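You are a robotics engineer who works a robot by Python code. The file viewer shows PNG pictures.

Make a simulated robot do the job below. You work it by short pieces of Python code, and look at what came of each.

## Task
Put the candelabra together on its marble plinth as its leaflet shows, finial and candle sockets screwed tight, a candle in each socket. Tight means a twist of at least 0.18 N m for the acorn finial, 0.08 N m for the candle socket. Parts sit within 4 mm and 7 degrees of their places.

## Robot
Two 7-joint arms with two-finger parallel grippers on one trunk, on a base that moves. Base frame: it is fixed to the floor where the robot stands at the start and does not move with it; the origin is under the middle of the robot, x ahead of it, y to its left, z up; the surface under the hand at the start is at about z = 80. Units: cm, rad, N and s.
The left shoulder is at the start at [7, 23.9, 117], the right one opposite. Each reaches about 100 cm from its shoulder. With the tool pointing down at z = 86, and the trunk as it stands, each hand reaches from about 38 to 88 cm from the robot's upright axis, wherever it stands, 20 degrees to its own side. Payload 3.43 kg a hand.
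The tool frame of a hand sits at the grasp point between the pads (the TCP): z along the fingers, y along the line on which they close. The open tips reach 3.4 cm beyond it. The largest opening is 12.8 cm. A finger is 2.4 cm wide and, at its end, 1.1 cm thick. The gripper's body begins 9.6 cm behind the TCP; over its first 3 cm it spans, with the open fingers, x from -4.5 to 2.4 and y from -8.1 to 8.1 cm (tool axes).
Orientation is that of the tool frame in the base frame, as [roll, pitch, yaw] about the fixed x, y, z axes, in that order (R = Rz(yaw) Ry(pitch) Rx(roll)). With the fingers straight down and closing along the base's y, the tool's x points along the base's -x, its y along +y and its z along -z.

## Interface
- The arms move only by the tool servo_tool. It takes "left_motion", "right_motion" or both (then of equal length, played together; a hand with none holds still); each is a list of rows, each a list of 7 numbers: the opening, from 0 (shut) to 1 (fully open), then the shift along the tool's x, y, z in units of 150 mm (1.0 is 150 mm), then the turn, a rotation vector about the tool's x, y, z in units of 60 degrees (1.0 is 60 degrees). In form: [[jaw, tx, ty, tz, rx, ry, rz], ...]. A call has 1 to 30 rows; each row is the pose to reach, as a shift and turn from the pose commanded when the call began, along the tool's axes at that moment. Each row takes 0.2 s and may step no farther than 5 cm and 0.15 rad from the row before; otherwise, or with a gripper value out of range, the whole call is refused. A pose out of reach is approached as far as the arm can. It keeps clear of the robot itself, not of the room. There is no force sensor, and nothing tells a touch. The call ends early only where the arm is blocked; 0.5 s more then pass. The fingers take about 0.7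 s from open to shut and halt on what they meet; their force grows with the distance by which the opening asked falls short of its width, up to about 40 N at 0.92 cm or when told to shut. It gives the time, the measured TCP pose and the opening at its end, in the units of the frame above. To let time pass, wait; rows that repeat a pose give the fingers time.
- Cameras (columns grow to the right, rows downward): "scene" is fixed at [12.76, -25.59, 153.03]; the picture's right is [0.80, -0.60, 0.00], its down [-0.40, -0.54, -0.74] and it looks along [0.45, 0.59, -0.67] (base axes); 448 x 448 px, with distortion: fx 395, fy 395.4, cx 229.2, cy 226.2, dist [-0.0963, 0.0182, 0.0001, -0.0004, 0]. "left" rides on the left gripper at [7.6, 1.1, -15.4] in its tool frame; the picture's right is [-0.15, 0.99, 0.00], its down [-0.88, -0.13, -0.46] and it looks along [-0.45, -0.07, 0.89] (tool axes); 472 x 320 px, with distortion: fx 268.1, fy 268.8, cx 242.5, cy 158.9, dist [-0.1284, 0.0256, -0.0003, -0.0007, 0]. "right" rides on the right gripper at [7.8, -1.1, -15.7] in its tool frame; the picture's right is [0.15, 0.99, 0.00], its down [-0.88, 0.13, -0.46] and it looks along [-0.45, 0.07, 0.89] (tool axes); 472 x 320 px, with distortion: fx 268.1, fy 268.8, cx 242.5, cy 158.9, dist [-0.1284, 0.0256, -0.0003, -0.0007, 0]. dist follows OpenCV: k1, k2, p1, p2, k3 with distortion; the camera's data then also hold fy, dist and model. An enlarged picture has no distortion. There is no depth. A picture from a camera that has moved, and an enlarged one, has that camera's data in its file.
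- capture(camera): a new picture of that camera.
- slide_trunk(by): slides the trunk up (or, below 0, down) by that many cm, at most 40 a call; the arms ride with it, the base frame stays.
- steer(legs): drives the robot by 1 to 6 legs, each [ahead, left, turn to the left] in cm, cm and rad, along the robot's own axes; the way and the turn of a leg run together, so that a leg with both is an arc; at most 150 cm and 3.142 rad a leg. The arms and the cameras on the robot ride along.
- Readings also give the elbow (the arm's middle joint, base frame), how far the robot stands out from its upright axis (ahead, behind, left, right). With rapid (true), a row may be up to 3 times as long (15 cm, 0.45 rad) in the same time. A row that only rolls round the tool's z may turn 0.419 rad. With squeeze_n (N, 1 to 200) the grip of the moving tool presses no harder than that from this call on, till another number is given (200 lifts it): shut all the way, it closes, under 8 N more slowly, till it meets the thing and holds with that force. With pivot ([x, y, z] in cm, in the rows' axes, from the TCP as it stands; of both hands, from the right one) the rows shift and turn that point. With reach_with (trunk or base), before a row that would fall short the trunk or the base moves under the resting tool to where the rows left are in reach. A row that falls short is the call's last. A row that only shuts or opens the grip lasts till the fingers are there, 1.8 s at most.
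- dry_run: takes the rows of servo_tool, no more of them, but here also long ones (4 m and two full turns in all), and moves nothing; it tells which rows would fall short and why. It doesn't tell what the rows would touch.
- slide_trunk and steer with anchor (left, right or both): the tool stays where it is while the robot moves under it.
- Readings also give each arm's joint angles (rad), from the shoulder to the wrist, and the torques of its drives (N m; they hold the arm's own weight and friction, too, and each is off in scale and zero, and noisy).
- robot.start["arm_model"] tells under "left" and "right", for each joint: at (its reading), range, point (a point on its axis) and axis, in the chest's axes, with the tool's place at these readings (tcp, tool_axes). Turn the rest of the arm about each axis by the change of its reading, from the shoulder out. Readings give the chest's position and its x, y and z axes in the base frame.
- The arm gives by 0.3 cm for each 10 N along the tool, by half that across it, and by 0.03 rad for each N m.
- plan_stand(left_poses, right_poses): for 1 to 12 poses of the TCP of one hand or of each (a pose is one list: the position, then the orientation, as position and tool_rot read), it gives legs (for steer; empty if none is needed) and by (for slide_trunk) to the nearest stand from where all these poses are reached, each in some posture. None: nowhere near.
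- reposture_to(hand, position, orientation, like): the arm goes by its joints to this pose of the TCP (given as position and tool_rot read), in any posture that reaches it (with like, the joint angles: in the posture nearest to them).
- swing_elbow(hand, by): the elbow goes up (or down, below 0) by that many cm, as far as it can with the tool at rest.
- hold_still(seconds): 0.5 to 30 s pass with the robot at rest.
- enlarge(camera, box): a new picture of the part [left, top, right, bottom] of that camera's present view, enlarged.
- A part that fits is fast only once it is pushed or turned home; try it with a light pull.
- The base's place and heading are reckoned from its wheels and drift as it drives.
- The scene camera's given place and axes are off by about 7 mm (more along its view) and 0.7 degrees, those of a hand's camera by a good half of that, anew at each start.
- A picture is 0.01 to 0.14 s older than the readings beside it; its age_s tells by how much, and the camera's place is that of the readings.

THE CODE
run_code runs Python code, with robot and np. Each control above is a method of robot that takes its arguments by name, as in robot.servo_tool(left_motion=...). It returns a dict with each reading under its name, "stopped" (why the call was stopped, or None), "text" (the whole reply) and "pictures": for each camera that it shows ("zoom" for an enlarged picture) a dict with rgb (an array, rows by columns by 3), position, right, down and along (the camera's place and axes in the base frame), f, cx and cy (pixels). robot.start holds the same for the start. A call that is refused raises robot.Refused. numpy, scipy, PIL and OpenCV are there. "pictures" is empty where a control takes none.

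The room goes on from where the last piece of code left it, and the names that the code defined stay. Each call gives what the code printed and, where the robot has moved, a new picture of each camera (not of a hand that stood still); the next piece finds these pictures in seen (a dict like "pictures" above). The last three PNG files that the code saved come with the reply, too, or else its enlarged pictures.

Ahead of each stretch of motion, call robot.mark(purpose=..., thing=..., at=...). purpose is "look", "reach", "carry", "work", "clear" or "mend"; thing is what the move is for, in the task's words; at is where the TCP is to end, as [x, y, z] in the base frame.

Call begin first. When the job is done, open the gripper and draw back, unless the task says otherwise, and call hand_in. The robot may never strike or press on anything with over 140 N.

Request:
begin()

```text
The code runs in /workdir/runs/start0.
time: 0.0
left_position: [37.08, 47.52, 107.53]
left_tool_rot: [-3.141, -0.002, -3.141]
left_opening: 12.81
left_joint angles: [0.108, 1.745, 0.222, 2.227, 1.909, -1.719, 0.693]
left_joint torques: [7.9, 23.57, 9.52, -4.76, -0.34, -0.26, 0.01]
left_elbow: [9.31, 65.79, 125.43]
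right_position: [43.92, 5.14, 112.56]
right_tool_rot: [3.142, -0.003, 3.141]
right_opening: 12.8
right_joint angles: [1.778, 0.145, -1.25, 1.897, -1.255, 1.826, -1.314]
right_joint torques: [22.85, 1.25, 10.88, -3.21, -0.02, -0.07, 0.1]
right_elbow: [48.82, -26.85, 126.48]
trunk travel left (down, up): [-65.0, 29.0]
robot x, y, heading: [0.18, 0.09, 0.001]
stands out: [56.4, 29.9, 74.3, 34.1]
chest position: [0.36, 0.2, 117.0]
chest axes: [[1.0, 0.0, -0.0031], [0.0, 1.0, -0.0021], [0.0031, 0.0021, 1.0]]
at 0 s; pictures: scene, right, left
```

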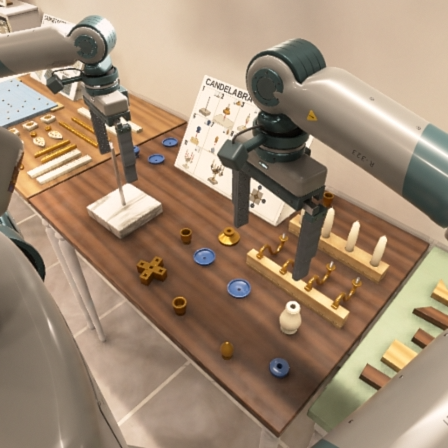

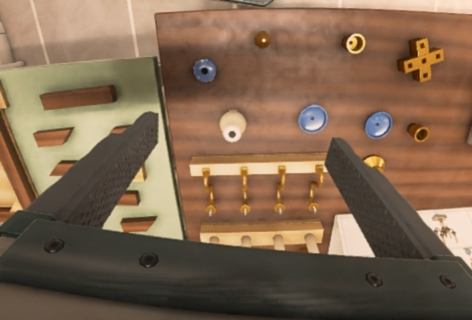

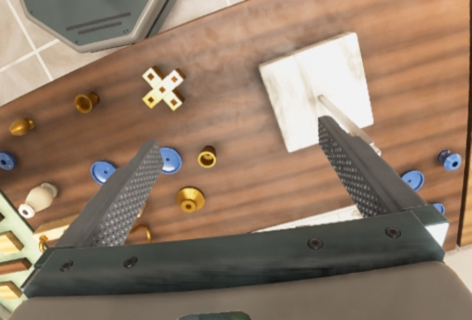

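```python
from PIL import Image
import cv2, json
print(robot.start.keys())
print(robot.start['arm_model'])
for k,v in robot.start['pictures'].items():
    print(k,{a:b for a,b in v.items() if a!='rgb'})
r=robot.enlarge(camera='scene',box=[165,65,305,235])
print(r['text'])
print({a:b for a,b in r['pictures']['zoom'].items() if a!='rgb'}, r['pictures']['zoom']['rgb'].shape)
```

```text
dict_keys(['stopped', 'text', 'time', 'left_position', 'left_tool_rot', 'left_opening', 'left_joint angles', 'left_joint torques', 'left_elbow', 'right_position', 'right_tool_rot', 'right_opening', 'right_joint angles', 'right_joint torques', 'right_elbow', 'trunk travel left (down, up)', 'robot x, y, heading', 'stands out', 'chest position', 'chest axes', 'pictures', 'arm_model'])
{'left': {'at': [0.10751, 1.74446, 0.22131, 2.22721, 1.91026, -1.71897, 0.69272], 'range': [[-1.15192, 2.96706], [-0.40143, 2.56563], [-2.56563, 2.56563], [0.03491, 2.51327], [-2.86234, 2.86234], [-2.00713, 2.00713], [-3.00197, 3.00197]], 'point': [[6.64, 16.09, 0.09], [6.64, 23.7, 0.11], [6.4, 36.36, 2.34], [8.91, 65.76, 8.6], [18.94, 61.42, 11.3], [36.36, 46.97, 14.72], [36.38, 46.99, 9.22]], 'axis': [[0.0, -1.0, -0.0021], [0.9939, -0.0002, 0.1103], [0.0191, -0.9846, -0.1738], [0.3242, 0.1705, -0.9305], [-0.7609, 0.6315, -0.1494], [-0.638, -0.77, -0.0056], [-0.005, -0.0031, 1.0]], 'slides': [False, False, False, False, False, False, False], 'tcp': [36.47, 47.04, -8.88], 'tool_axes': [[-1.0, -0.0007, -0.005], [-0.0008, 1.0, 0.0031], [0.005, 0.0031, -1.0]]}, 'right': {'at': [1.77884, 0.14469, -1.24983, 1.897, -1.25559, 1.82631, -1.31458], 'range': [[-1.15192, 2.96706], [-0.40143, 2.56563], [-2.56563, 2.56563], [0.03491, 2.51327], [-2.86234, 2.86234], [-2.00713, 2.00713], [-3.00197, 3.00197]], 'point': [[6.64, -16.57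, 0.02], [6.64, -24.18, 0.01], [19.08, -26.04, 2.67], [48.31, -27.32, 9.98], [48.73, -16.71, 13.72], [43.09, 4.7, 19.55], [43.12, 4.72, 14.05]], 'axis': [[0.0, -1.0, -0.0021], [0.2095, 0.002, -0.9778], [0.9676, -0.1446, 0.2071], [-0.2433, -0.314, 0.9177], [-0.246, 0.9352, 0.2547], [-0.9674, -0.2531, -0.0052], [0.0045, 0.0034, -1.0]], 'slides': [False, False, False, False, False, False, False], 'tcp': [43.2, 4.78, -4.05], 'tool_axes': [[-1.0, 0.0004, -0.0045], [0.0003, 1.0, 0.0034], [0.0045, 0.0034, -1.0]]}}
scene {'position': array([ 12.76, -25.59, 153.03]), 'right': array([ 0.798 , -0.6026,  0.    ]), 'down': array([-0.404, -0.535, -0.742]), 'along': array([ 0.4471,  0.5921, -0.6704]), 'f': 395.0, 'cx': 229.2, 'cy': 226.2, 'fy': 395.4, 'dist': array([-0.0963,  0.0182,  0.0001, -0.0004,  0.    ]), 'model': 'radial', 'age_s': 0.038}
right {'position': array([ 36.1 ,   4.06, 128.2 ]), 'right': array([-0.1454,  0.9894, -0.001 ]), 'down': array([0.8815, 0.1299, 0.4539]), 'along': array([ 0.4492,  0.0652, -0.891 ]), 'f': 268.1, 'cx': 242.5, 'cy': 158.9, 'fy': 268.8, 'dist': array([-0.1284,  0.0256, -0.0003, -0.0007,  0.    ]), 'model': 'radial', 'age_s': 0.024}
left {'position': array([ 29.45,  48.66, 122.89]), 'right': array([ 1.470e-01,  9.891e-01, -1.000e-04]), 'down': array([ 0.8808, -0.1307,  0.4551]), 'along': array([ 0.4501, -0.0671, -0.8905]), 'f': 268.1, 'cx': 242.5, 'cy': 158.9, 'fy': 268.8, 'dist': array([-0.1284,  0.0256, -0.0003, -0.0007,  0.    ]), 'model': 'radial', 'age_s': 0.028}
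2.59 times; it has an f, cx and cy of its own
{'position': array([ 12.76, -25.59, 153.03]), 'right': array([ 0.798 , -0.6026,  0.    ]), 'down': array([-0.404, -0.535, -0.742]), 'along': array([ 0.4471,  0.5921, -0.6704]), 'f': 1022.0, 'cx': 208.4, 'cy': 425.0, 'age_s': 0.038} (448, 448, 3)
at 0 s; pictures: 002_zoom.png
```

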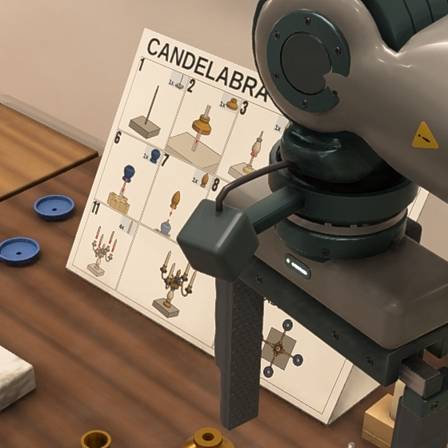

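```python
def zoom(cam,box,name=None):
    r=robot.enlarge(camera=cam,box=list(box))
    p=r['pictures']['zoom']
    if name: Image.fromarray(p['rgb']).save(name)
    return p
Z={}
Z['l1']=zoom('scene',[180,70,255,145],'a.png')
Z['l2']=zoom('scene',[170,120,245,195],'b.png')
Z['l3']=zoom('scene',[220,150,295,225],'c.png')
```

```text
at 0 s; pictures: a.png, b.png, c.png
```

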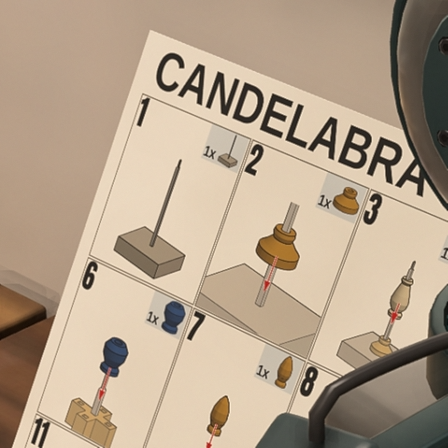

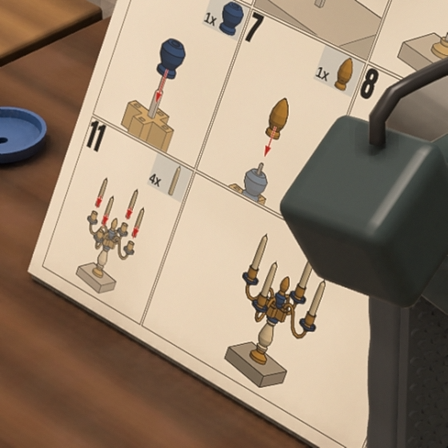

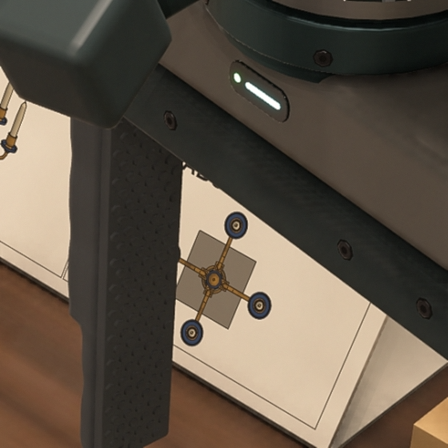

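```python
Z['t1']=zoom('scene',[70,110,220,260],'a.png')
Z['t2']=zoom('scene',[125,205,275,355],'b.png')
Z['t3']=zoom('scene',[230,180,400,390],'c.png')
```

```text
at 0 s; pictures: a.png, b.png, c.png
```

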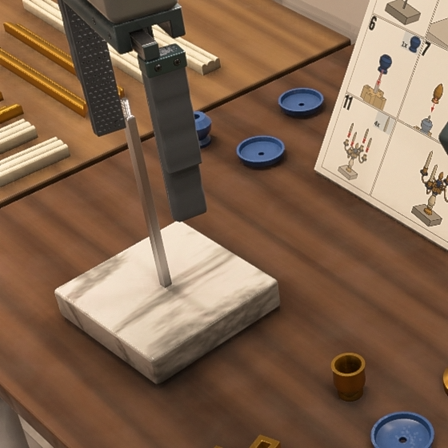

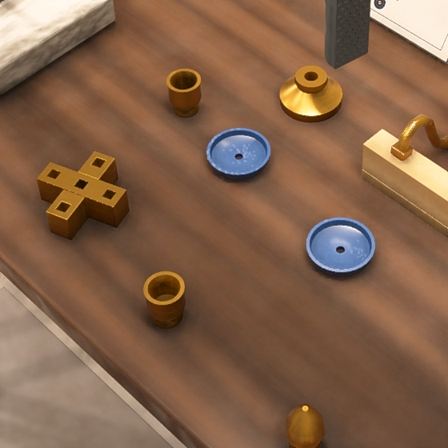

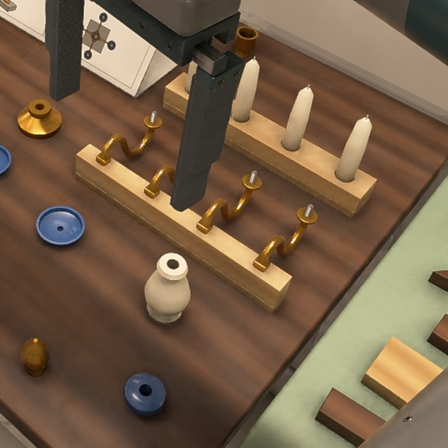

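```python
Z['r1']=zoom('right',[180,10,330,160],'a.png')
Z['r2']=zoom('right',[310,10,470,180],'b.png')
Z['r3']=zoom('right',[180,130,340,260],'c.png')
```

```text
at 0 s; pictures: a.png, b.png, c.png
```

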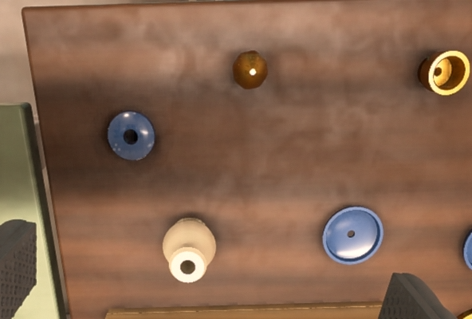

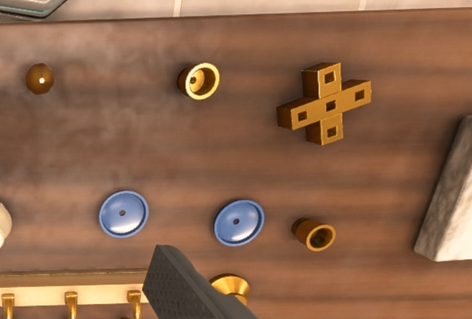

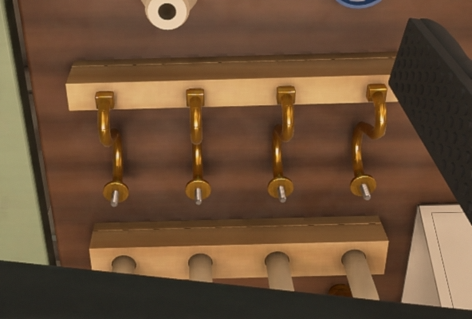

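```python
Z['f1']=zoom('left',[245,20,395,170],'a.png')
Z['f2']=zoom('left',[60,50,230,220],'b.png')
Z['f3']=zoom('left',[360,120,472,232],'c.png')
```

```text
at 0 s; pictures: a.png, b.png, c.png
```

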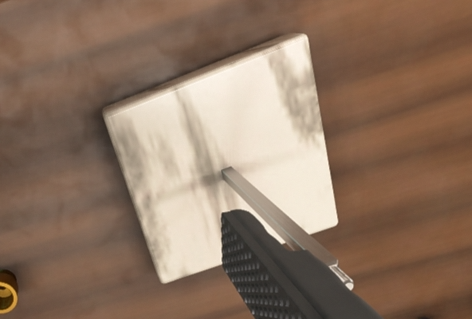

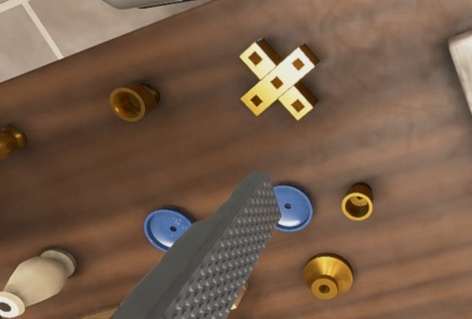

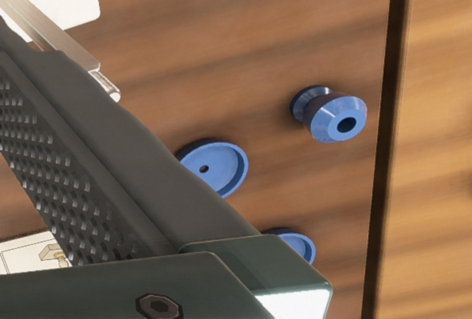

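```python
from scipy.spatial.transform import Rotation as Rot
np.set_printoptions(precision=3,suppress=True,linewidth=150)
def ray(p,uv):
    fy=p.get('fy',p['f'])
    if 'dist' in p and p['dist'] is not None:
        K=np.array([[p['f'],0,p['cx']],[0,fy,p['cy']],[0,0,1.]])
        x,y=cv2.undistortPointsIter(np.array([[uv]],float),K,np.array(p['dist'],float),None,None,(3,100,1e-9))[0,0]
    else:
        x=(uv[0]-p['cx'])/p['f']; y=(uv[1]-p['cy'])/fy
    d=x*np.array(p['right'])+y*np.array(p['down'])+np.array(p['along'])
    return np.array(p['position'],float), d/np.linalg.norm(d)
def proj(p,X):
    X=np.atleast_2d(np.array(X,float))-p['position']
    c=np.stack([X@p['right'],X@p['down'],X@p['along']],1)
    x=c[:,0]/c[:,2];y=c[:,1]/c[:,2]
    if 'dist' in p:
        k1,k2,p1,p2,k3=p['dist']; r2=x*x+y*y
        s=1+k1*r2+k2*r2**2+k3*r2**3
        x,y=x*s+2*p1*x*y+p2*(r2+2*x*x), y*s+p1*(r2+2*y*y)+2*p2*x*y
    return np.squeeze(np.stack([p['f']*x+p['cx'],p.get('fy',p['f'])*y+p['cy']],1))
def onz(p,uv,z):
    o,d=ray(p,uv); return o+d*(z-o[2])/d[2]
def tri(*obs):
    A=np.zeros((3,3));b=np.zeros(3);rs=[]
    for p,uv in obs:
        o,d=ray(p,uv);M=np.eye(3)-np.outer(d,d);A+=M;b+=M@o;rs.append((o,M))
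    X=np.linalg.solve(A,b)
    return X,np.array([np.linalg.norm(M@(X-o)) for o,M in rs])
print('hub',tri((Z['t2'],(80,184)),(Z['r2'],(330,105)),(Z['f2'],(277,82))))
print('sockA top',tri((Z['t2'],(164,286)),(Z['r2'],(202,81)),(Z['f2'],(127,104))))
print('sockB top',tri((Z['t2'],(184,78)),(Z['r2'],(321,238)),(Z['f2'],(357,206))))
print('pan1',tri((Z['t2'],(340,249)),(Z['r2'],(122,213)),(Z['f2'],(174,227))))
print('pan2',tri((Z['t2'],(239,156)),(Z['r2'],(236,221)),(Z['f2'],(287,206))))
print('foot top',tri((Z['t2'],(311,75)),(Z['f2'],(324,289))))
print('vase top',tri((Z['t3'],(172,264)),(Z['r1'],(187,267)),(Z['f2'],(4,307))))
print('finial top',tri((Z['t2'],(305,408)),(Z['r1'],(252,71))))
print('knobR top',tri((Z['t3'],(145,389)),(Z['r1'],(130,136))))
print('rod base',tri((Z['t1'],(166,285)),(Z['f1'],(227,173))))
print('rod top',tri((Z['t1'],(125,100)),(Z['f1'],(350,285))))
print('pan3',tri((Z['t1'],(261,154)),(Z['f3'],(204,169))))
print('knobL top',onz(Z['f3'],(346,124),84))
for a,b in [((56,293),(301,33)),((157,356),(103,108)),((279,282),(162,283)),((180,222),(339,224))]:
    print('plinth',tri((Z['t1'],a),(Z['f1'],b)))
for a,b in [((307,206),(114,203)),((253,172),(198,201)),((154,112),(367,197))]:
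    print('stud',tri((Z['t3'],a),(Z['r3'],b)))
for a,b in [((261,264),(104,98)),((204,225),(195,95)),((103,158),(377,91))]:
    print('peg',tri((Z['t3'],a),(Z['r3'],b)))
for uv in [(368,115),(309,86),(255,57)]:
    print('candle',onz(Z['t3'],uv,91))
for uv in [(346,176),(291,145),(241,118)]:
    print('candle base',onz(Z['t3'],uv,83))
print('sock C',onz(Z['t3'],(246,34),83.5))
S=robot.start['pictures']['scene']
for uv in [(175,167),(275,225),(289,213)]:print('leaflet',onz(S,uv,80))
for uv in [(28,199),(277,433),(433,248),(187,120)]:print('table',onz(S,uv,80))
```

```text
hub (array([35.917, 35.496, 83.113]), array([0.299, 0.296, 0.331]))
sockA top (array([35.756, 22.476, 83.634]), array([0.242, 0.322, 0.329]))
sockB top (array([48.381, 39.969, 84.24 ]), array([0.254, 0.199, 0.14 ]))
pan1 (array([49.815, 19.517, 80.279]), array([0.185, 0.216, 0.063]))
pan2 (array([48.789, 32.221, 80.897]), array([0.143, 0.163, 0.033]))
foot top (array([57.834, 34.402, 83.567]), array([0.203, 0.203]))
vase top (array([52.28 ,  4.934, 87.545]), array([0.279, 0.303, 0.091]))
finial top (array([37.433,  7.519, 85.25 ]), array([0.171, 0.171]))
knobR top (array([43.656, -1.193, 82.269]), array([0.235, 0.235]))
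rod base (array([40.18 , 58.293, 85.488]), array([0.111, 0.111]))
rod top (array([ 39.85 ,  57.831, 105.016]), array([0.244, 0.244]))
pan3 (array([59.134, 75.603, 83.122]), array([0.489, 0.489]))
knobL top [55.718 83.304 84.   ]
plinth (array([31.695, 63.056, 85.63 ]), array([0.309, 0.309]))
plinth (array([34.933, 50.074, 85.218]), array([0.251, 0.251]))
plinth (array([48.936, 53.24 , 84.607]), array([0.19, 0.19]))
plinth (array([45.445, 66.447, 85.539]), array([0.108, 0.108]))
stud (array([69.943,  2.599, 86.302]), array([0.331, 0.331]))
stud (array([68.994,  9.422, 86.182]), array([0.199, 0.199]))
stud (array([66.639, 23.067, 86.294]), array([0.069, 0.069]))
peg (array([61.048,  0.886, 85.036]), array([0.215, 0.215]))
peg (array([59.747,  7.793, 85.289]), array([0.098, 0.098]))
peg (array([57.303, 21.452, 85.556]), array([0.031, 0.031]))
candle [81.308  5.013 91.   ]
candle [79.976 12.105 91.   ]
candle [79.011 19.425 91.   ]
candle base [79.498  4.143 83.   ]
candle base [78.364 11.285 83.   ]
candle base [77.092 18.139 83.   ]
sock C [89.844 29.048 83.5  ]
leaflet [64.757 73.137 80.   ]
leaflet [71.892 31.658 80.   ]
leaflet [78.569 33.071 80.   ]
table [19.712 86.028 80.   ]
table [35.241 -9.934 80.   ]
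table [99.607 -0.736 80.   ]
table [85.958 99.137 80.   ]
at 0 s; pictures: none, as the robot has not moved
```

```python
import time
Z['k1']=zoom('scene',[242,320,317,395],'a.png')
Z['k2']=zoom('scene',[95,120,170,195],'b.png')
Z['k3']=zoom('scene',[255,270,330,345],'c.png')
print(Z['k1']['f'])
```

```text
2261.4
at 0 s; pictures: a.png, b.png, c.png
```

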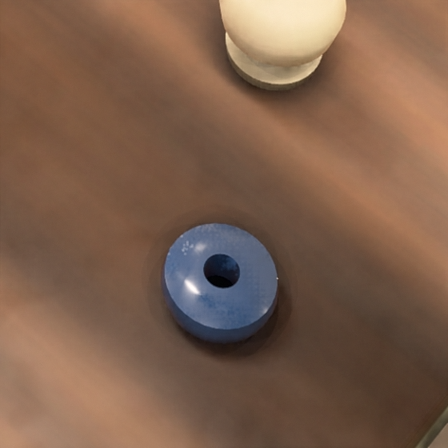

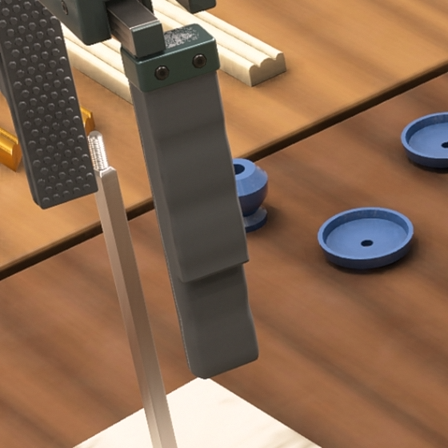

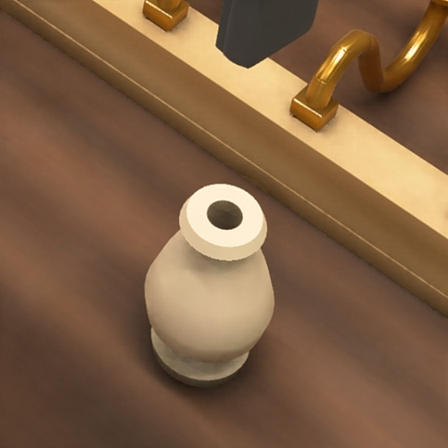

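```python
lib=r'''
import numpy as np, cv2
from PIL import Image, ImageDraw
from scipy.spatial.transform import Rotation as Rot, Slerp
from scipy.optimize import least_squares
def Rrpy(r): return Rot.from_euler('xyz',r).as_matrix()
def rpy(R): return Rot.from_matrix(R).as_euler('xyz')
def Rz(a): return Rot.from_rotvec([0,0,a]).as_matrix()
def Rv(v): return Rot.from_rotvec(v).as_matrix()
RDOWN=np.diag([-1.,1,-1])
def RT(az,tilt=0.):
    """az (deg): direction in which the camera looks (0: camera on the robot's side); tilt>0: fingers point along az (camera low), <0 camera on top"""
    return Rz(np.radians(az))@Rv([0,-np.radians(tilt),0])@RDOWN
def pose(r,h): return np.array(r[h+'_position'],float),Rrpy(r[h+'_tool_rot'])
def rowof(p0,R0,p,R,jaw):
    return [float(np.clip(jaw/12.8,0,1))]+list(R0.T@(np.array(p)-p0)/15.)+list(Rot.from_matrix(R0.T@R).as_rotvec()/np.radians(60))
'''
exec(lib)
AM=robot.start['arm_model']
def fk(h,q):
    m=AM[h];R=np.eye(3);t=np.zeros(3);pts=[]
    for i in range(7):
        a=np.array(m['axis'][i]);a=a/np.linalg.norm(a);p=np.array(m['point'][i])
        pts.append(R@p+t)
        Ri=Rv(a*(q[i]-m['at'][i]));ti=p-Ri@p
        t=R@ti+t;R=R@Ri
    return R@np.array(m['tcp'])+t, R@np.array(m['tool_axes']).T, np.array(pts)
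def ik(h,p,R,q0,base=(0,0,0),cz=117.,w=0.02,margin=0.1):
    Rb=Rz(base[2]);pc=Rb.T@(np.array(p)-[base[0],base[1],cz]);Rc=Rb.T@R
    rg=np.array(AM[h]['range']);lo=rg[:,0]+margin;hi=rg[:,1]-margin
    q0=np.clip(q0,lo+1e-6,hi-1e-6)
    def f(q):
        a,b,_=fk(h,q)
        return np.r_[a-pc,20*Rot.from_matrix(Rc.T@b).as_rotvec(),w*(q-q0)]
    s=least_squares(f,q0,bounds=(lo,hi))
    e=f(s.x)
    return s.x,np.linalg.norm(e[:6]),fk(h,s.x)[2]@Rb.T+[base[0],base[1],cz]
qL=np.array(robot.start['left_joint angles']);qR=np.array(robot.start['right_joint angles'])
print(RT(0,45))
T={'foot':(57.8,34.4,85),'vase':(52.3,4.9,88),'bead':(43.7,-1.2,84),'hub':(36,35.5,85),'knob':(55.7,83.3,85),'finial':(37.4,7.5,85),
 'arm1':(65,1.7,87),'pan4':(66,78,84),'sockA':(35.8,22.5,85),'sockC':(89.8,29,85),'cand1':(79.5,4,92),'top':(40,58,112),'n':(28,55,108),'f':(52,61,108),'l':(37,70,108),'r':(43,46,108)}
for base in [(0,0,0),(3,12,-0.05),(0,20,-0.1),(5,18,-0.2)]:
    print(base,{k:round(ik('left',v,RT(0),qL,base)[1],1) for k,v in T.items()})
print(onz(Z['t1'],(301,103),80.5),onz(Z['t1'],(261,154),80.5))
```

```text
[[-0.707  0.     0.707]
 [ 0.     1.     0.   ]
 [-0.707  0.    -0.707]]
(0, 0, 0) {'foot': np.float64(0.0), 'vase': np.float64(12.4), 'bead': np.float64(0.0), 'hub': np.float64(1.1), 'knob': np.float64(0.6), 'finial': np.float64(0.0), 'arm1': np.float64(18.6), 'pan4': np.float64(2.8), 'sockA': np.float64(2.6), 'sockC': np.float64(20.3), 'cand1': np.float64(21.9), 'top': np.float64(0.0), 'n': np.float64(0.0), 'f': np.float64(0.0), 'l': np.float64(0.0), 'r': np.float64(0.0)}
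(3, 12, -0.05) {'foot': np.float64(2.4), 'vase': np.float64(18.5), 'bead': np.float64(0.0), 'hub': np.float64(5.1), 'knob': np.float64(0.0), 'finial': np.float64(0.0), 'arm1': np.float64(23.7), 'pan4': np.float64(0.0), 'sockA': np.float64(3.3), 'sockC': np.float64(20.1), 'cand1': np.float64(25.4), 'top': np.float64(0.0), 'n': np.float64(3.2), 'f': np.float64(0.0), 'l': np.float64(0.0), 'r': np.float64(0.0)}
(0, 20, -0.1) {'foot': np.float64(5.7), 'vase': np.float64(23.0), 'bead': np.float64(0.0), 'hub': np.float64(3.4), 'knob': np.float64(0.0), 'finial': np.float64(0.0), 'arm1': np.float64(28.3), 'pan4': np.float64(0.0), 'sockA': np.float64(0.0), 'sockC': np.float64(23.1), 'cand1': np.float64(29.8), 'top': np.float64(0.0), 'n': np.float64(5.5), 'f': np.float64(0.0), 'l': np.float64(0.0), 'r': np.float64(0.0)}
(5, 18, -0.2) {'foot': np.float64(0.3), 'vase': np.float64(17.5), 'bead': np.float64(0.0), 'hub': np.float64(8.2), 'knob': np.float64(0.0), 'finial': np.float64(0.0), 'arm1': np.float64(21.4), 'pan4': np.float64(0.0), 'sockA': np.float64(4.5), 'sockC': np.float64(14.9), 'cand1': np.float64(21.7), 'top': np.float64(0.0), 'n': np.float64(7.7), 'f': np.float64(0.0), 'l': np.float64(0.0), 'r': np.float64(2.3)}
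[71.06  87.036 80.5  ] [61.482 79.883 80.5  ]
at 0 s; pictures: none, as the robot has not moved
```

```python
def fkJ(h,q):
    m=AM[h];R=np.eye(3);t=np.zeros(3);pts=[];ax=[]
    for i in range(7):
        a=AX[h][i];p=PT[h][i]
        pts.append(R@p+t);ax.append(R@a)
        th=q[i]-m['at'][i];K=KK[h][i]
        Ri=np.eye(3)+np.sin(th)*K+(1-np.cos(th))*K@K
        t=R@(p-Ri@p)+t;R=R@Ri
    p=R@np.array(m['tcp'])+t;pts=np.array(pts);ax=np.array(ax)
    return p,R@np.array(m['tool_axes']).T,pts,np.vstack([np.cross(ax,p-pts).T,20*ax.T])
AX={h:np.array(AM[h]['axis'])/np.linalg.norm(AM[h]['axis'],axis=1)[:,None] for h in AM}
PT={h:np.array(AM[h]['point']) for h in AM}
KK={h:[np.array([[0,-a[2],a[1]],[a[2],0,-a[0]],[-a[1],a[0],0]]) for a in AX[h]] for h in AM}
def ik(h,p,R,q0,base=(0,0,0),cz=117.,margin=0.08,it=60):
    Rb=Rz(base[2]);pc=Rb.T@(np.array(p,float)-[base[0],base[1],cz]);Rc=Rb.T@R
    rg=np.array(AM[h]['range']);lo=rg[:,0]+margin;hi=rg[:,1]-margin
    q=np.clip(q0,lo,hi)
    for k in range(it):
        a,b,pts,J=fkJ(h,q)
        e=np.r_[pc-a,20*cv2.Rodrigues(Rc@b.T)[0].ravel()]
        if np.linalg.norm(e)<0.02:break
        W=np.ones(7)
        for _ in range(3):
            Jw=J*W;dq=Jw.T@np.linalg.solve(Jw@Jw.T+4*np.eye(6),e)
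            bad=((q<=lo+1e-6)&(dq<0))|((q>=hi-1e-6)&(dq>0))
            if not bad.any():break
            W[bad]=0
        dq*=min(1,0.35/max(1e-9,abs(dq).max()));q=np.clip(q+dq,lo,hi)
    return q,float(np.linalg.norm(e)),pts@Rb.T+[base[0],base[1],cz]
rng=np.random.default_rng(0)
def reach(h,p,R,base,cz=117,n=6):
    s=1 if h=='left' else -1
    seeds=[np.array([0.9,0.5,0.9,1.4,1.2,-1.3,0]),np.array([1.7,0.1,1.25,1.5,1.25,-1.8,1.3]),np.array([0.1,1.7,0.2,2.2,1.9,-1.7,0.7]),np.array([1.3,-0.2,0.7,0.8,0.7,-1.3,0]),np.array([1.3,0.5,0,0.8,0,-1.3,0])]
    best=None
    for q0 in seeds:
        q0=q0*np.array([1,1,s,1,s,s,s])
        r=ik(h,p,R,q0,base,cz)
        if best is None or r[1]<best[1]:best=r
        if best[1]<0.05:break
    return best
T['pan4']=(71,87,84);T['pan3']=(61.5,80,84)
for base in [(0,0,0),(3,12,-0.05),(0,25,0.16),(3,30,0.16),(2,25,0.4)]:
  for h in ['left','right']:
    print(base,h,{k:round(reach(h,v,RT(0),base)[1],1) for k,v in T.items()})
```

```text
(0, 0, 0) left {'foot': 0.0, 'vase': 0.0, 'bead': 0.0, 'hub': 0.7, 'knob': 0.6, 'finial': 0.0, 'arm1': 0.0, 'pan4': 9.9, 'sockA': 2.2, 'sockC': 4.9, 'cand1': 0.0, 'top': 0.0, 'n': 0.0, 'f': 0.0, 'l': 0.0, 'r': 0.0, 'pan3': 1.6}
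(0, 0, 0) right {'foot': 7.8, 'vase': 0.0, 'bead': 0.0, 'hub': 10.1, 'knob': 46.3, 'finial': 0.0, 'arm1': 0.0, 'pan4': 55.7, 'sockA': 0.0, 'sockC': 16.0, 'cand1': 0.9, 'top': 25.9, 'n': 23.7, 'f': 28.4, 'l': 39.2, 'r': 14.5, 'pan3': 45.3}
(3, 12, -0.05) left {'foot': 0.0, 'vase': 0.0, 'bead': 0.0, 'hub': 4.7, 'knob': 0.0, 'finial': 0.0, 'arm1': 0.0, 'pan4': 2.1, 'sockA': 2.9, 'sockC': 2.0, 'cand1': 0.0, 'top': 0.0, 'n': 2.7, 'f': 0.0, 'l': 0.0, 'r': 0.0, 'pan3': 0.0}
(3, 12, -0.05) right {'foot': 0.0, 'vase': 0.0, 'bead': 0.0, 'hub': 0.9, 'knob': 40.0, 'finial': 0.0, 'arm1': 0.0, 'pan4': 45.2, 'sockA': 0.0, 'sockC': 10.3, 'cand1': 0.0, 'top': 18.4, 'n': 15.4, 'f': 19.9, 'l': 28.9, 'r': 7.8, 'pan3': 36.2}
(0, 25, 0.16) left {'foot': 0.0, 'vase': 1.0, 'bead': 6.4, 'hub': 0.0, 'knob': 0.0, 'finial': 0.0, 'arm1': 7.5, 'pan4': 1.1, 'sockA': 0.0, 'sockC': 9.9, 'cand1': 10.9, 'top': 0.0, 'n': 2.9, 'f': 0.0, 'l': 0.0, 'r': 0.0, 'pan3': 0.0}
(0, 25, 0.16) right {'foot': 0.0, 'vase': 0.0, 'bead': 0.0, 'hub': 0.0, 'knob': 18.5, 'finial': 3.3, 'arm1': 0.0, 'pan4': 24.9, 'sockA': 0.1, 'sockC': 5.3, 'cand1': 0.0, 'top': 0.1, 'n': 0.3, 'f': 2.1, 'l': 11.5, 'r': 0.0, 'pan3': 17.6}
(3, 30, 0.16) left {'foot': 0.0, 'vase': 6.3, 'bead': 10.9, 'hub': 0.0, 'knob': 0.0, 'finial': 3.3, 'arm1': 10.6, 'pan4': 0.0, 'sockA': 0.0, 'sockC': 7.6, 'cand1': 13.2, 'top': 0.0, 'n': 5.2, 'f': 0.0, 'l': 0.0, 'r': 0.0, 'pan3': 0.0}
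(3, 30, 0.16) right {'foot': 0.0, 'vase': 0.0, 'bead': 0.6, 'hub': 0.0, 'knob': 15.8, 'finial': 5.5, 'arm1': 0.0, 'pan4': 20.2, 'sockA': 3.5, 'sockC': 2.1, 'cand1': 0.0, 'top': 0.0, 'n': 0.0, 'f': 0.0, 'l': 8.1, 'r': 0.0, 'pan3': 13.3}
(2, 25, 0.4) left {'foot': 0.0, 'vase': 11.1, 'bead': 17.1, 'hub': 0.0, 'knob': 0.0, 'finial': 5.8, 'arm1': 18.0, 'pan4': 3.6, 'sockA': 0.0, 'sockC': 12.9, 'cand1': 21.0, 'top': 0.0, 'n': 0.5, 'f': 0.0, 'l': 0.0, 'r': 0.0, 'pan3': 0.0}
(2, 25, 0.4) right {'foot': 0.0, 'vase': 0.0, 'bead': 3.4, 'hub': 0.0, 'knob': 10.2, 'finial': 7.9, 'arm1': 0.0, 'pan4': 15.5, 'sockA': 4.8, 'sockC': 0.0, 'cand1': 0.0, 'top': 0.0, 'n': 0.0, 'f': 0.0, 'l': 1.3, 'r': 0.0, 'pan3': 8.7}
at 0 s; pictures: none, as the robot has not moved
```

```python
lib2=r'''
CMD={'left':[np.array(robot.start['left_position']),RDOWN.copy(),12.8],'right':[np.array(robot.start['right_position']),RDOWN.copy(),12.8]}
LAST=robot.start
def path(h,wps,v=4.0,w=0.12,blend=4.0,acc=1.3,vend=None,roll=False):
    """wps: list of (p,R,jaw[,v]); smooth corners; returns list of (p,R,jaw) rows"""
    P=[CMD[h][0]];Rs=[CMD[h][1]];Js=[CMD[h][2]];V=[]
    for wp in wps:
        P.append(np.array(wp[0],float) if wp[0] is not None else P[-1]);Rs.append(wp[1] if wp[1] is not None else Rs[-1]);Js.append(wp[2] if wp[2] is not None else Js[-1]);V.append(wp[3] if len(wp)>3 else v)
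    L=[max(np.linalg.norm(P[i+1]-P[i]),Rot.from_matrix(Rs[i].T@Rs[i+1]).magnitude()*V[i]/w,1e-3) for i in range(len(wps))]
    S=np.r_[0,np.cumsum(L)]
    sl=Slerp(S,Rot.from_matrix(np.array(Rs)));P=np.array(P)
    def at(s):
        s=float(np.clip(s,0,S[-1]))
        return np.array([np.interp(s,S,P[:,k]) for k in range(3)]),sl(s),np.interp(s,S,Js)
    def atb(s):
        for i in range(1,len(S)-1):
            b=min(blend,L[i-1]/2,L[i]/2)
            if abs(s-S[i])<b:
                t=(s-S[i]+b)/(2*b);a=at(S[i]-b);m=at(S[i]);c=at(S[i]+b)
                p=(1-t)**2*a[0]+2*t*(1-t)*m[0]+t*t*c[0]
                rv=(1-t)**2*(m[1].inv()*a[1]).as_rotvec()+t*t*(m[1].inv()*c[1]).as_rotvec()
                return p,m[1]*Rot.from_rotvec(rv),at(s)[2]
        return at(s)
    n=2000;s=np.linspace(0,S[-1],n+1);ds=S[-1]/n
    vm=np.array([V[min(np.searchsorted(S,x,side='right')-1,len(V)-1)] for x in s],float);vm[0]=0;vm[-1]=0
    for i in range(1,n+1):vm[i]=min(vm[i],np.sqrt(vm[i-1]**2+2*acc*ds))
    for i in range(n-1,-1,-1):vm[i]=min(vm[i],np.sqrt(vm[i+1]**2+2*acc*ds))
    t=np.r_[0,np.cumsum(2*ds/(vm[1:]+vm[:-1]))]
    N=max(1,int(np.ceil(t[-1]-0.05)))
    out=[]
    for k in range(1,N+1):
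        p,r,j=atb(np.interp(t[-1]*k/N,t,s));out.append((p,r.as_matrix(),j))
    return out
def torows(h,pl):
    return [rowof(CMD[h][0],CMD[h][1],p,R,j) for p,R,j in pl]
def show(r,h):
    p,R=pose(r,h)
    print(h,'t',r['time'],'pos',p,'err',p-CMD[h][0],'rot err',Rot.from_matrix(R@CMD[h][1].T).as_rotvec(),'open',r[h+'_opening'],'stopped',r['stopped'])
    print('   q',r[h+'_joint angles'],'tau',r[h+'_joint torques'],'elbow',r[h+'_elbow'],'chest',r['chest position'])
def play(h,pl,quiet=False,**kw):
    global LAST
    for i in range(0,len(pl),30):
        ch=pl[i:i+30]
        r=robot.servo_tool(**{h+'_motion':torows(h,ch)},**kw);LAST=r
        CMD[h]=[np.array(ch[-1][0]),ch[-1][1],ch[-1][2]]
        if r['stopped']:
            print('STOPPED',r['text']);break
    if not quiet: show(r,h)
    return r
def dry(h,pl):
    if len(pl)>30: pl=[pl[int(round(i))] for i in np.linspace(0,len(pl)-1,30)]
    r=robot.dry_run(**{h+'_motion':torows(h,pl)});print(len(pl),'rows:',r['text']);return r
'''
exec(lib2)
pl=path('right',[((38,-32,110),RT(-20),12.8)])
dry('right',pl)
robot.mark(purpose='look',thing='leaflet',at=[38,-32,110])
r=play('right',pl)
print(r['pictures'].keys())
```

```text
13 rows: every row is in reach
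right t 3.7 pos [ 37.94 -32.17 110.07] err [-0.06 -0.17  0.07] rot err [ 0.002  0.    -0.004] open 12.8 stopped None
   q [1.822, 1.161, -1.269, 2.368, -1.107, 1.855, -1.501] tau [13.71, -4.32, 8.82, -3.84, -0.03, 0.1, 0.11] elbow [25.83, -61.88, 122.77] chest [0.33, 0.06, 117.03]
dict_keys([])
at 4 s; pictures: scene, right
```

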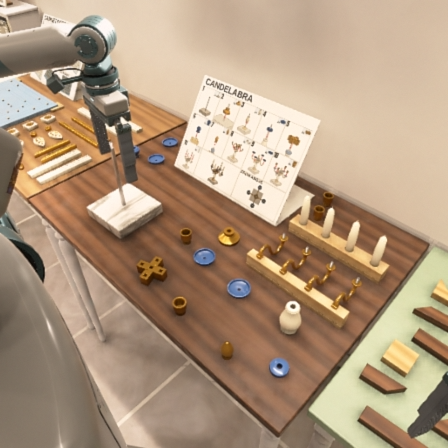

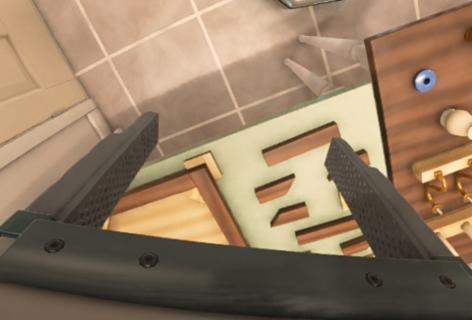

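```python
def zoomup(cam,box,name,s=2):
    p=zoom(cam,box);im=Image.fromarray(p['rgb']);im.resize((im.width*s,im.height*s),Image.LANCZOS).save(name);return p
Z['L0']=zoomup('scene',[170,70,325,225],'a.png')
Z['L1']=zoomup('scene',[235,95,310,170],'b.png')
Z['L2']=zoomup('scene',[218,135,298,215],'c.png')
```

```text
at 4 s; pictures: a.png, b.png, c.png
```

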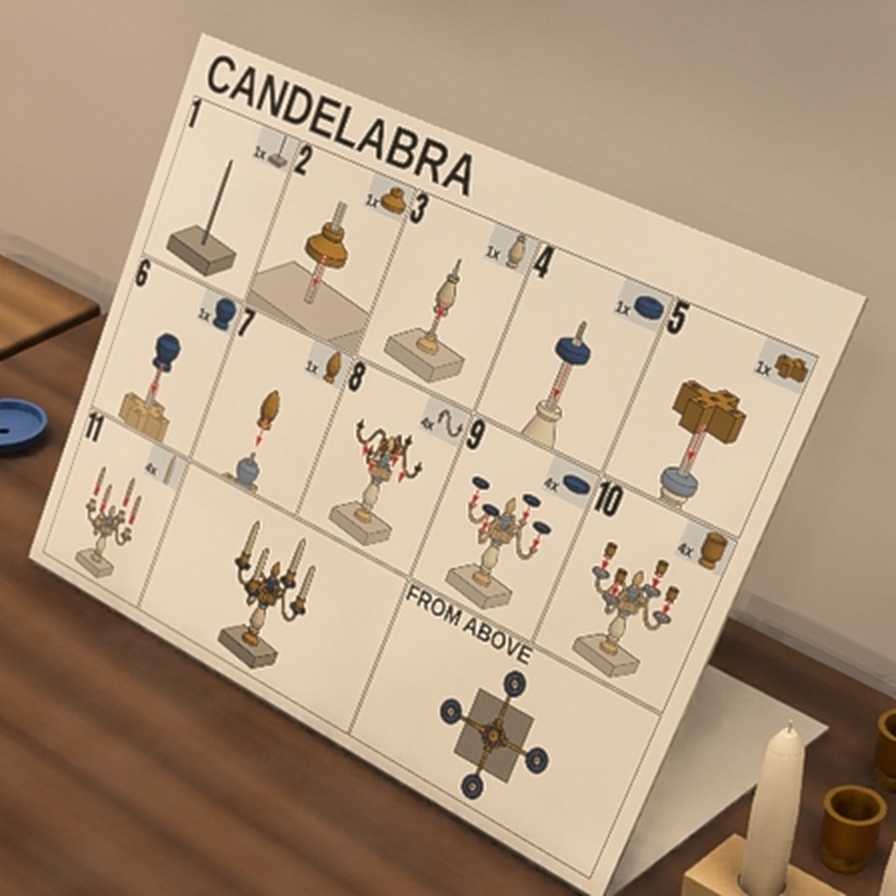

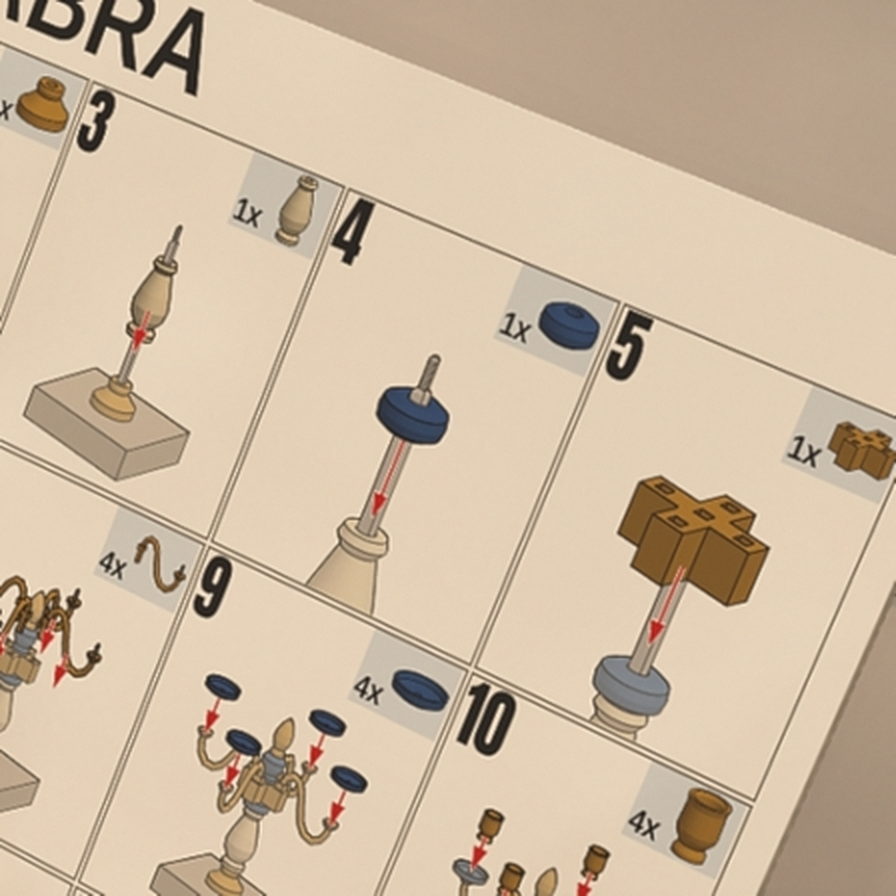

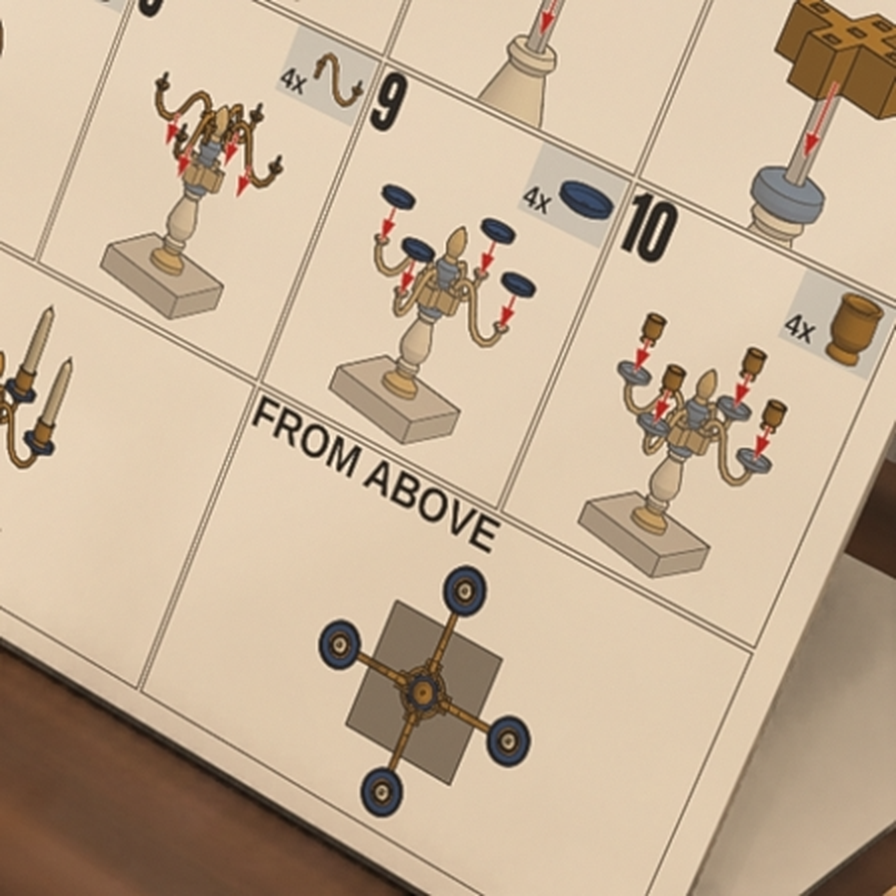

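```python
Z['s1']=zoomup('scene',[280,175,355,250],'a.png')
Z['s2']=zoomup('scene',[175,205,250,280],'b.png')
Z['s3']=zoomup('scene',[245,225,365,330],'c.png')
S2=seen['scene'];R2=seen['right']
print(onz(Z['s1'],(285,112),83.5))
```

```text
[90.684 29.82  83.5  ]
at 4 s; pictures: a.png, b.png, c.png
```

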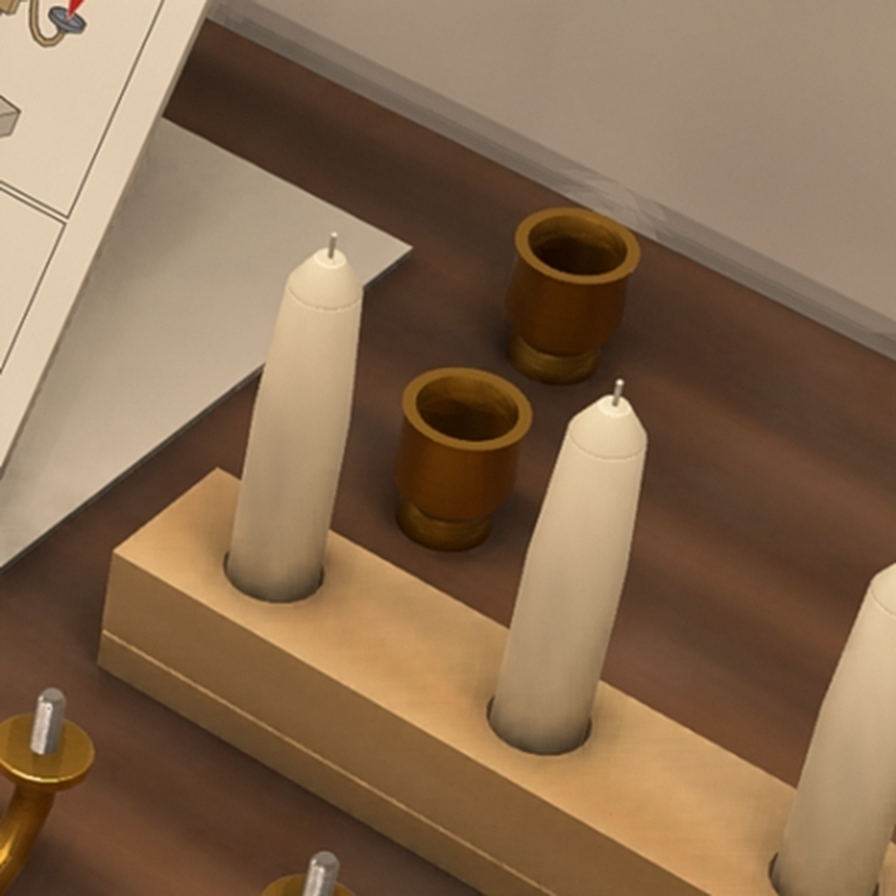

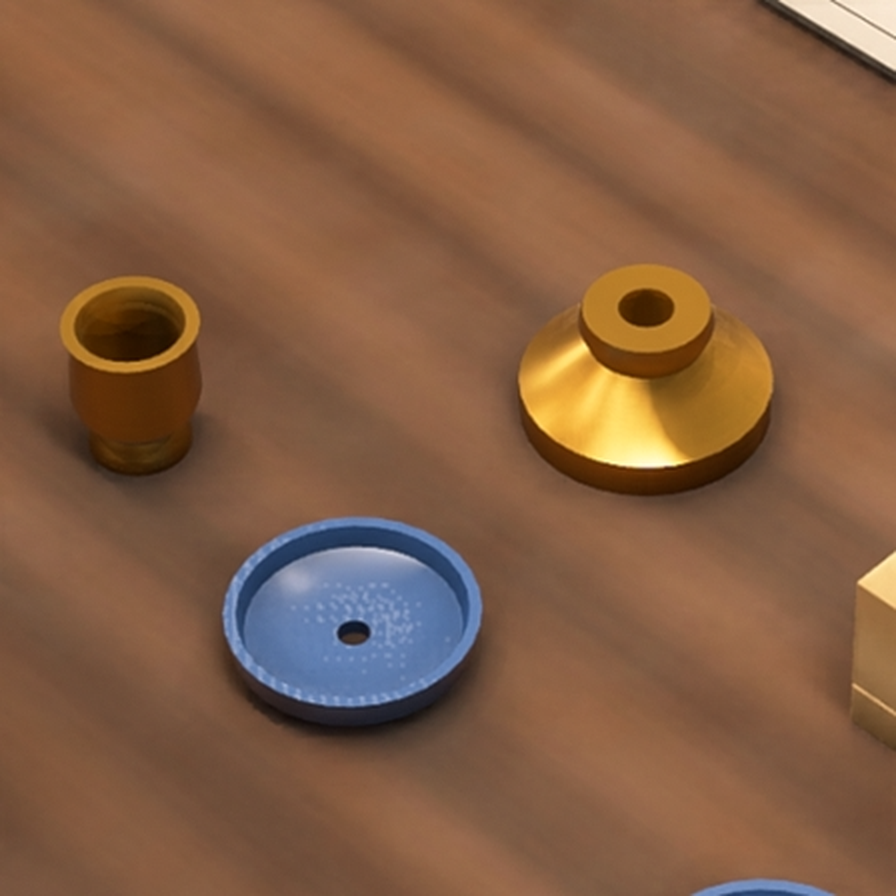

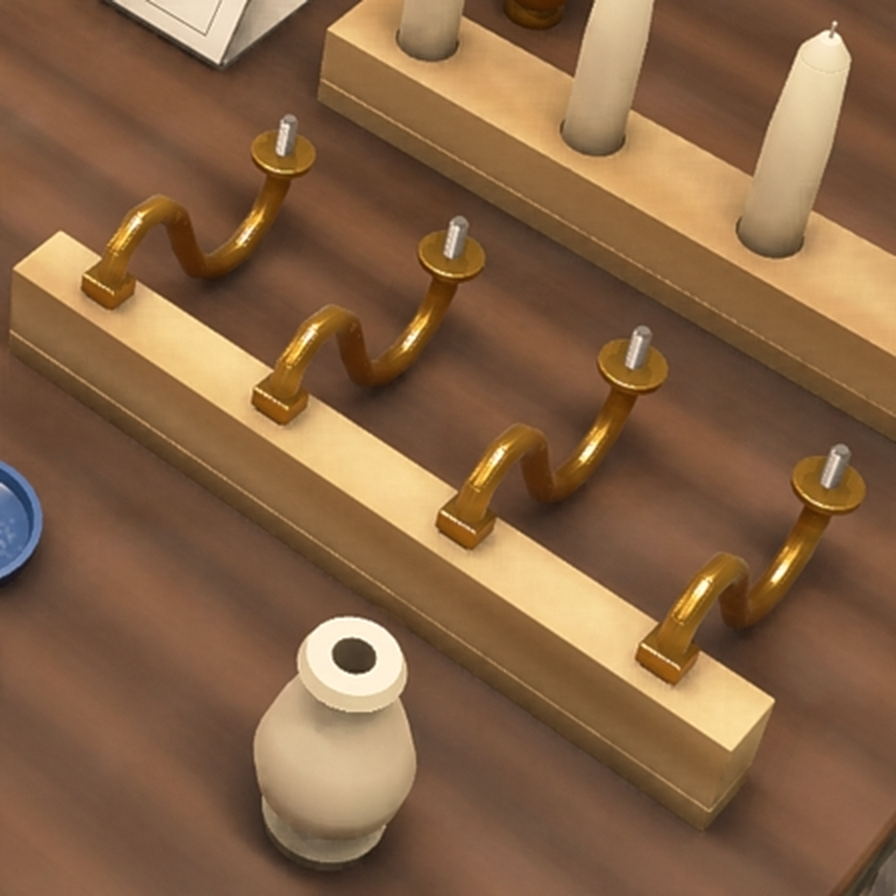

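```python
lib3=r'''
VIEWS={}
SIZE={'scene':(448,448),'left':(472,320),'right':(472,320)}
F0={'scene':395.,'left':268.1,'right':268.1}
def mosaic(cam,name,s=4.,box=None):
    W,H=SIZE[cam];box=box or [0,0,W,H]
    tw,th=W/s/1.06,H/s/1.06
    nx=max(1,int(np.ceil((box[2]-box[0]-tw)/(tw*0.9)))+1);ny=max(1,int(np.ceil((box[3]-box[1]-th)/(th*0.9)))+1)
    xs=np.linspace(box[0],box[2]-tw,nx) if nx>1 else [np.clip((box[0]+box[2]-tw)/2,0,W-tw)]
    ys=np.linspace(box[1],box[3]-th,ny) if ny>1 else [np.clip((box[1]+box[3]-th)/2,0,H-th)]
    T_=[]
    for y in ys:
        for x in xs:
            r=robot.enlarge(camera=cam,box=[float(x),float(y),float(x+tw),float(y+th)]);T_.append(r['pictures']['zoom'])
    f=F0[cam]*s
    x0=min(-t['cx']/t['f'] for t in T_);x1=max((W-1-t['cx'])/t['f'] for t in T_)
    y0=min(-t['cy']/t['f'] for t in T_);y1=max((H-1-t['cy'])/t['f'] for t in T_)
    cx,cy=float(np.floor(-x0*f)),float(np.floor(-y0*f));w=int((x1-x0)*f);h=int((y1-y0)*f)
    acc=np.zeros((h,w,3),np.float32);wt=np.zeros((h,w),np.float32)
    yy,xx=np.mgrid[0:H,0:W];m=np.clip(np.minimum(np.minimum(xx,W-1-xx),np.minimum(yy,H-1-yy))-2,0,20).astype(np.float32)
    for t in T_:
        k=f/t['f'];M=np.array([[k,0,cx-k*t['cx']],[0,k,cy-k*t['cy']]])
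        mw=cv2.warpAffine(m,M,(w,h),flags=cv2.INTER_LINEAR)
        acc+=cv2.warpAffine(t['rgb'].astype(np.float32),M,(w,h),flags=cv2.INTER_CUBIC,borderMode=cv2.BORDER_REPLICATE)*mw[...,None];wt+=mw
    img=np.clip(acc/np.maximum(wt,1e-6)[...,None],0,255).astype(np.uint8)
    t=T_[0]
    v=dict(cam=cam,rgb=img,f=f,cx=cx,cy=cy,position=np.array(t['position']),right=np.array(t['right']),down=np.array(t['down']),along=np.array(t['along']),name=name)
    if cam!='scene':
        rr=r if cam+'_position' in r else LAST
        v['tp'],v['tR']=pose(rr,cam);v['open']=rr[cam+'_opening'];v['q']=np.array(rr[cam+'_joint angles']);v['cmd']=[CMD[cam][0].copy(),CMD[cam][1].copy()]
    VIEWS[name]=v
    return v
def crop(v,c,half,name='a.png',size=896,draw=None,grid=True,gain=1.):
    if isinstance(v,str):v=VIEWS[v]
    hx,hy=(half,half) if np.isscalar(half) else half
    k=size/(2*max(hx,hy));x0,y0=int(c[0]-hx),int(c[1]-hy)
    M=np.array([[k,0,-k*x0],[0,k,-k*y0]])
    src=v['rgb'] if k>=0.8 else cv2.GaussianBlur(v['rgb'],(0,0),0.4/k)
    im=cv2.warpAffine(src,M,(int(2*hx*k),int(2*hy*k)),flags=cv2.INTER_CUBIC)
    if gain!=1: im=(255*(im/255.)**(1/gain)).astype(np.uint8)
    im=Image.fromarray(im);d=ImageDraw.Draw(im)
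    if grid:
        st=[s for s in (10,20,50,100,200,500) if s*k>=70][0]
        for x in range((x0//st+1)*st,int(x0+2*hx),st): d.line([((x-x0)*k,0),((x-x0)*k,8)],fill=(0,255,0));d.text(((x-x0)*k+2,8),str(x),fill=(0,255,0))
        for y in range((y0//st+1)*st,int(y0+2*hy),st): d.line([(0,(y-y0)*k),(8,(y-y0)*k)],fill=(0,255,0));d.text((10,(y-y0)*k-5),str(y),fill=(0,255,0))
    for pts,col in (draw or []):
        for u in np.atleast_2d(pts):
            a,b=(u[0]-x0)*k,(u[1]-y0)*k;d.ellipse([a-1,b-1,a+1,b+1],fill=col)
    if name: im.save(name)
    return im
'''
exec(lib3)
t0=time.time()
r=robot.enlarge(camera='left',box=[0,0,100,70]);print(r.keys())
v=mosaic('left','L0',4);print(v['rgb'].shape,time.time()-t0,v['f'],v['cx'],v['cy'])
v=mosaic('scene','S0',5,[60,60,410,400]);print(v['rgb'].shape,time.time()-t0,v['f'],v['cx'],v['cy'])
for n,f in (('L0','a.png'),('S0','b.png')):
    v=VIEWS[n];h,w=v['rgb'].shape[:2];crop(v,(w/2,h/2),(w/2,h/2),f,1100)
```

```text
dict_keys(['stopped', 'text', '3.54 times; it has an f, cx and cy of its own', 'pictures'])
(1480, 2187, 3) 20.01630473136902 1072.4 1124.0 734.0
(1767, 1817, 3) 40.72254753112793 1975.0 876.0 864.0
at 4 s; pictures: a.png, b.png
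```

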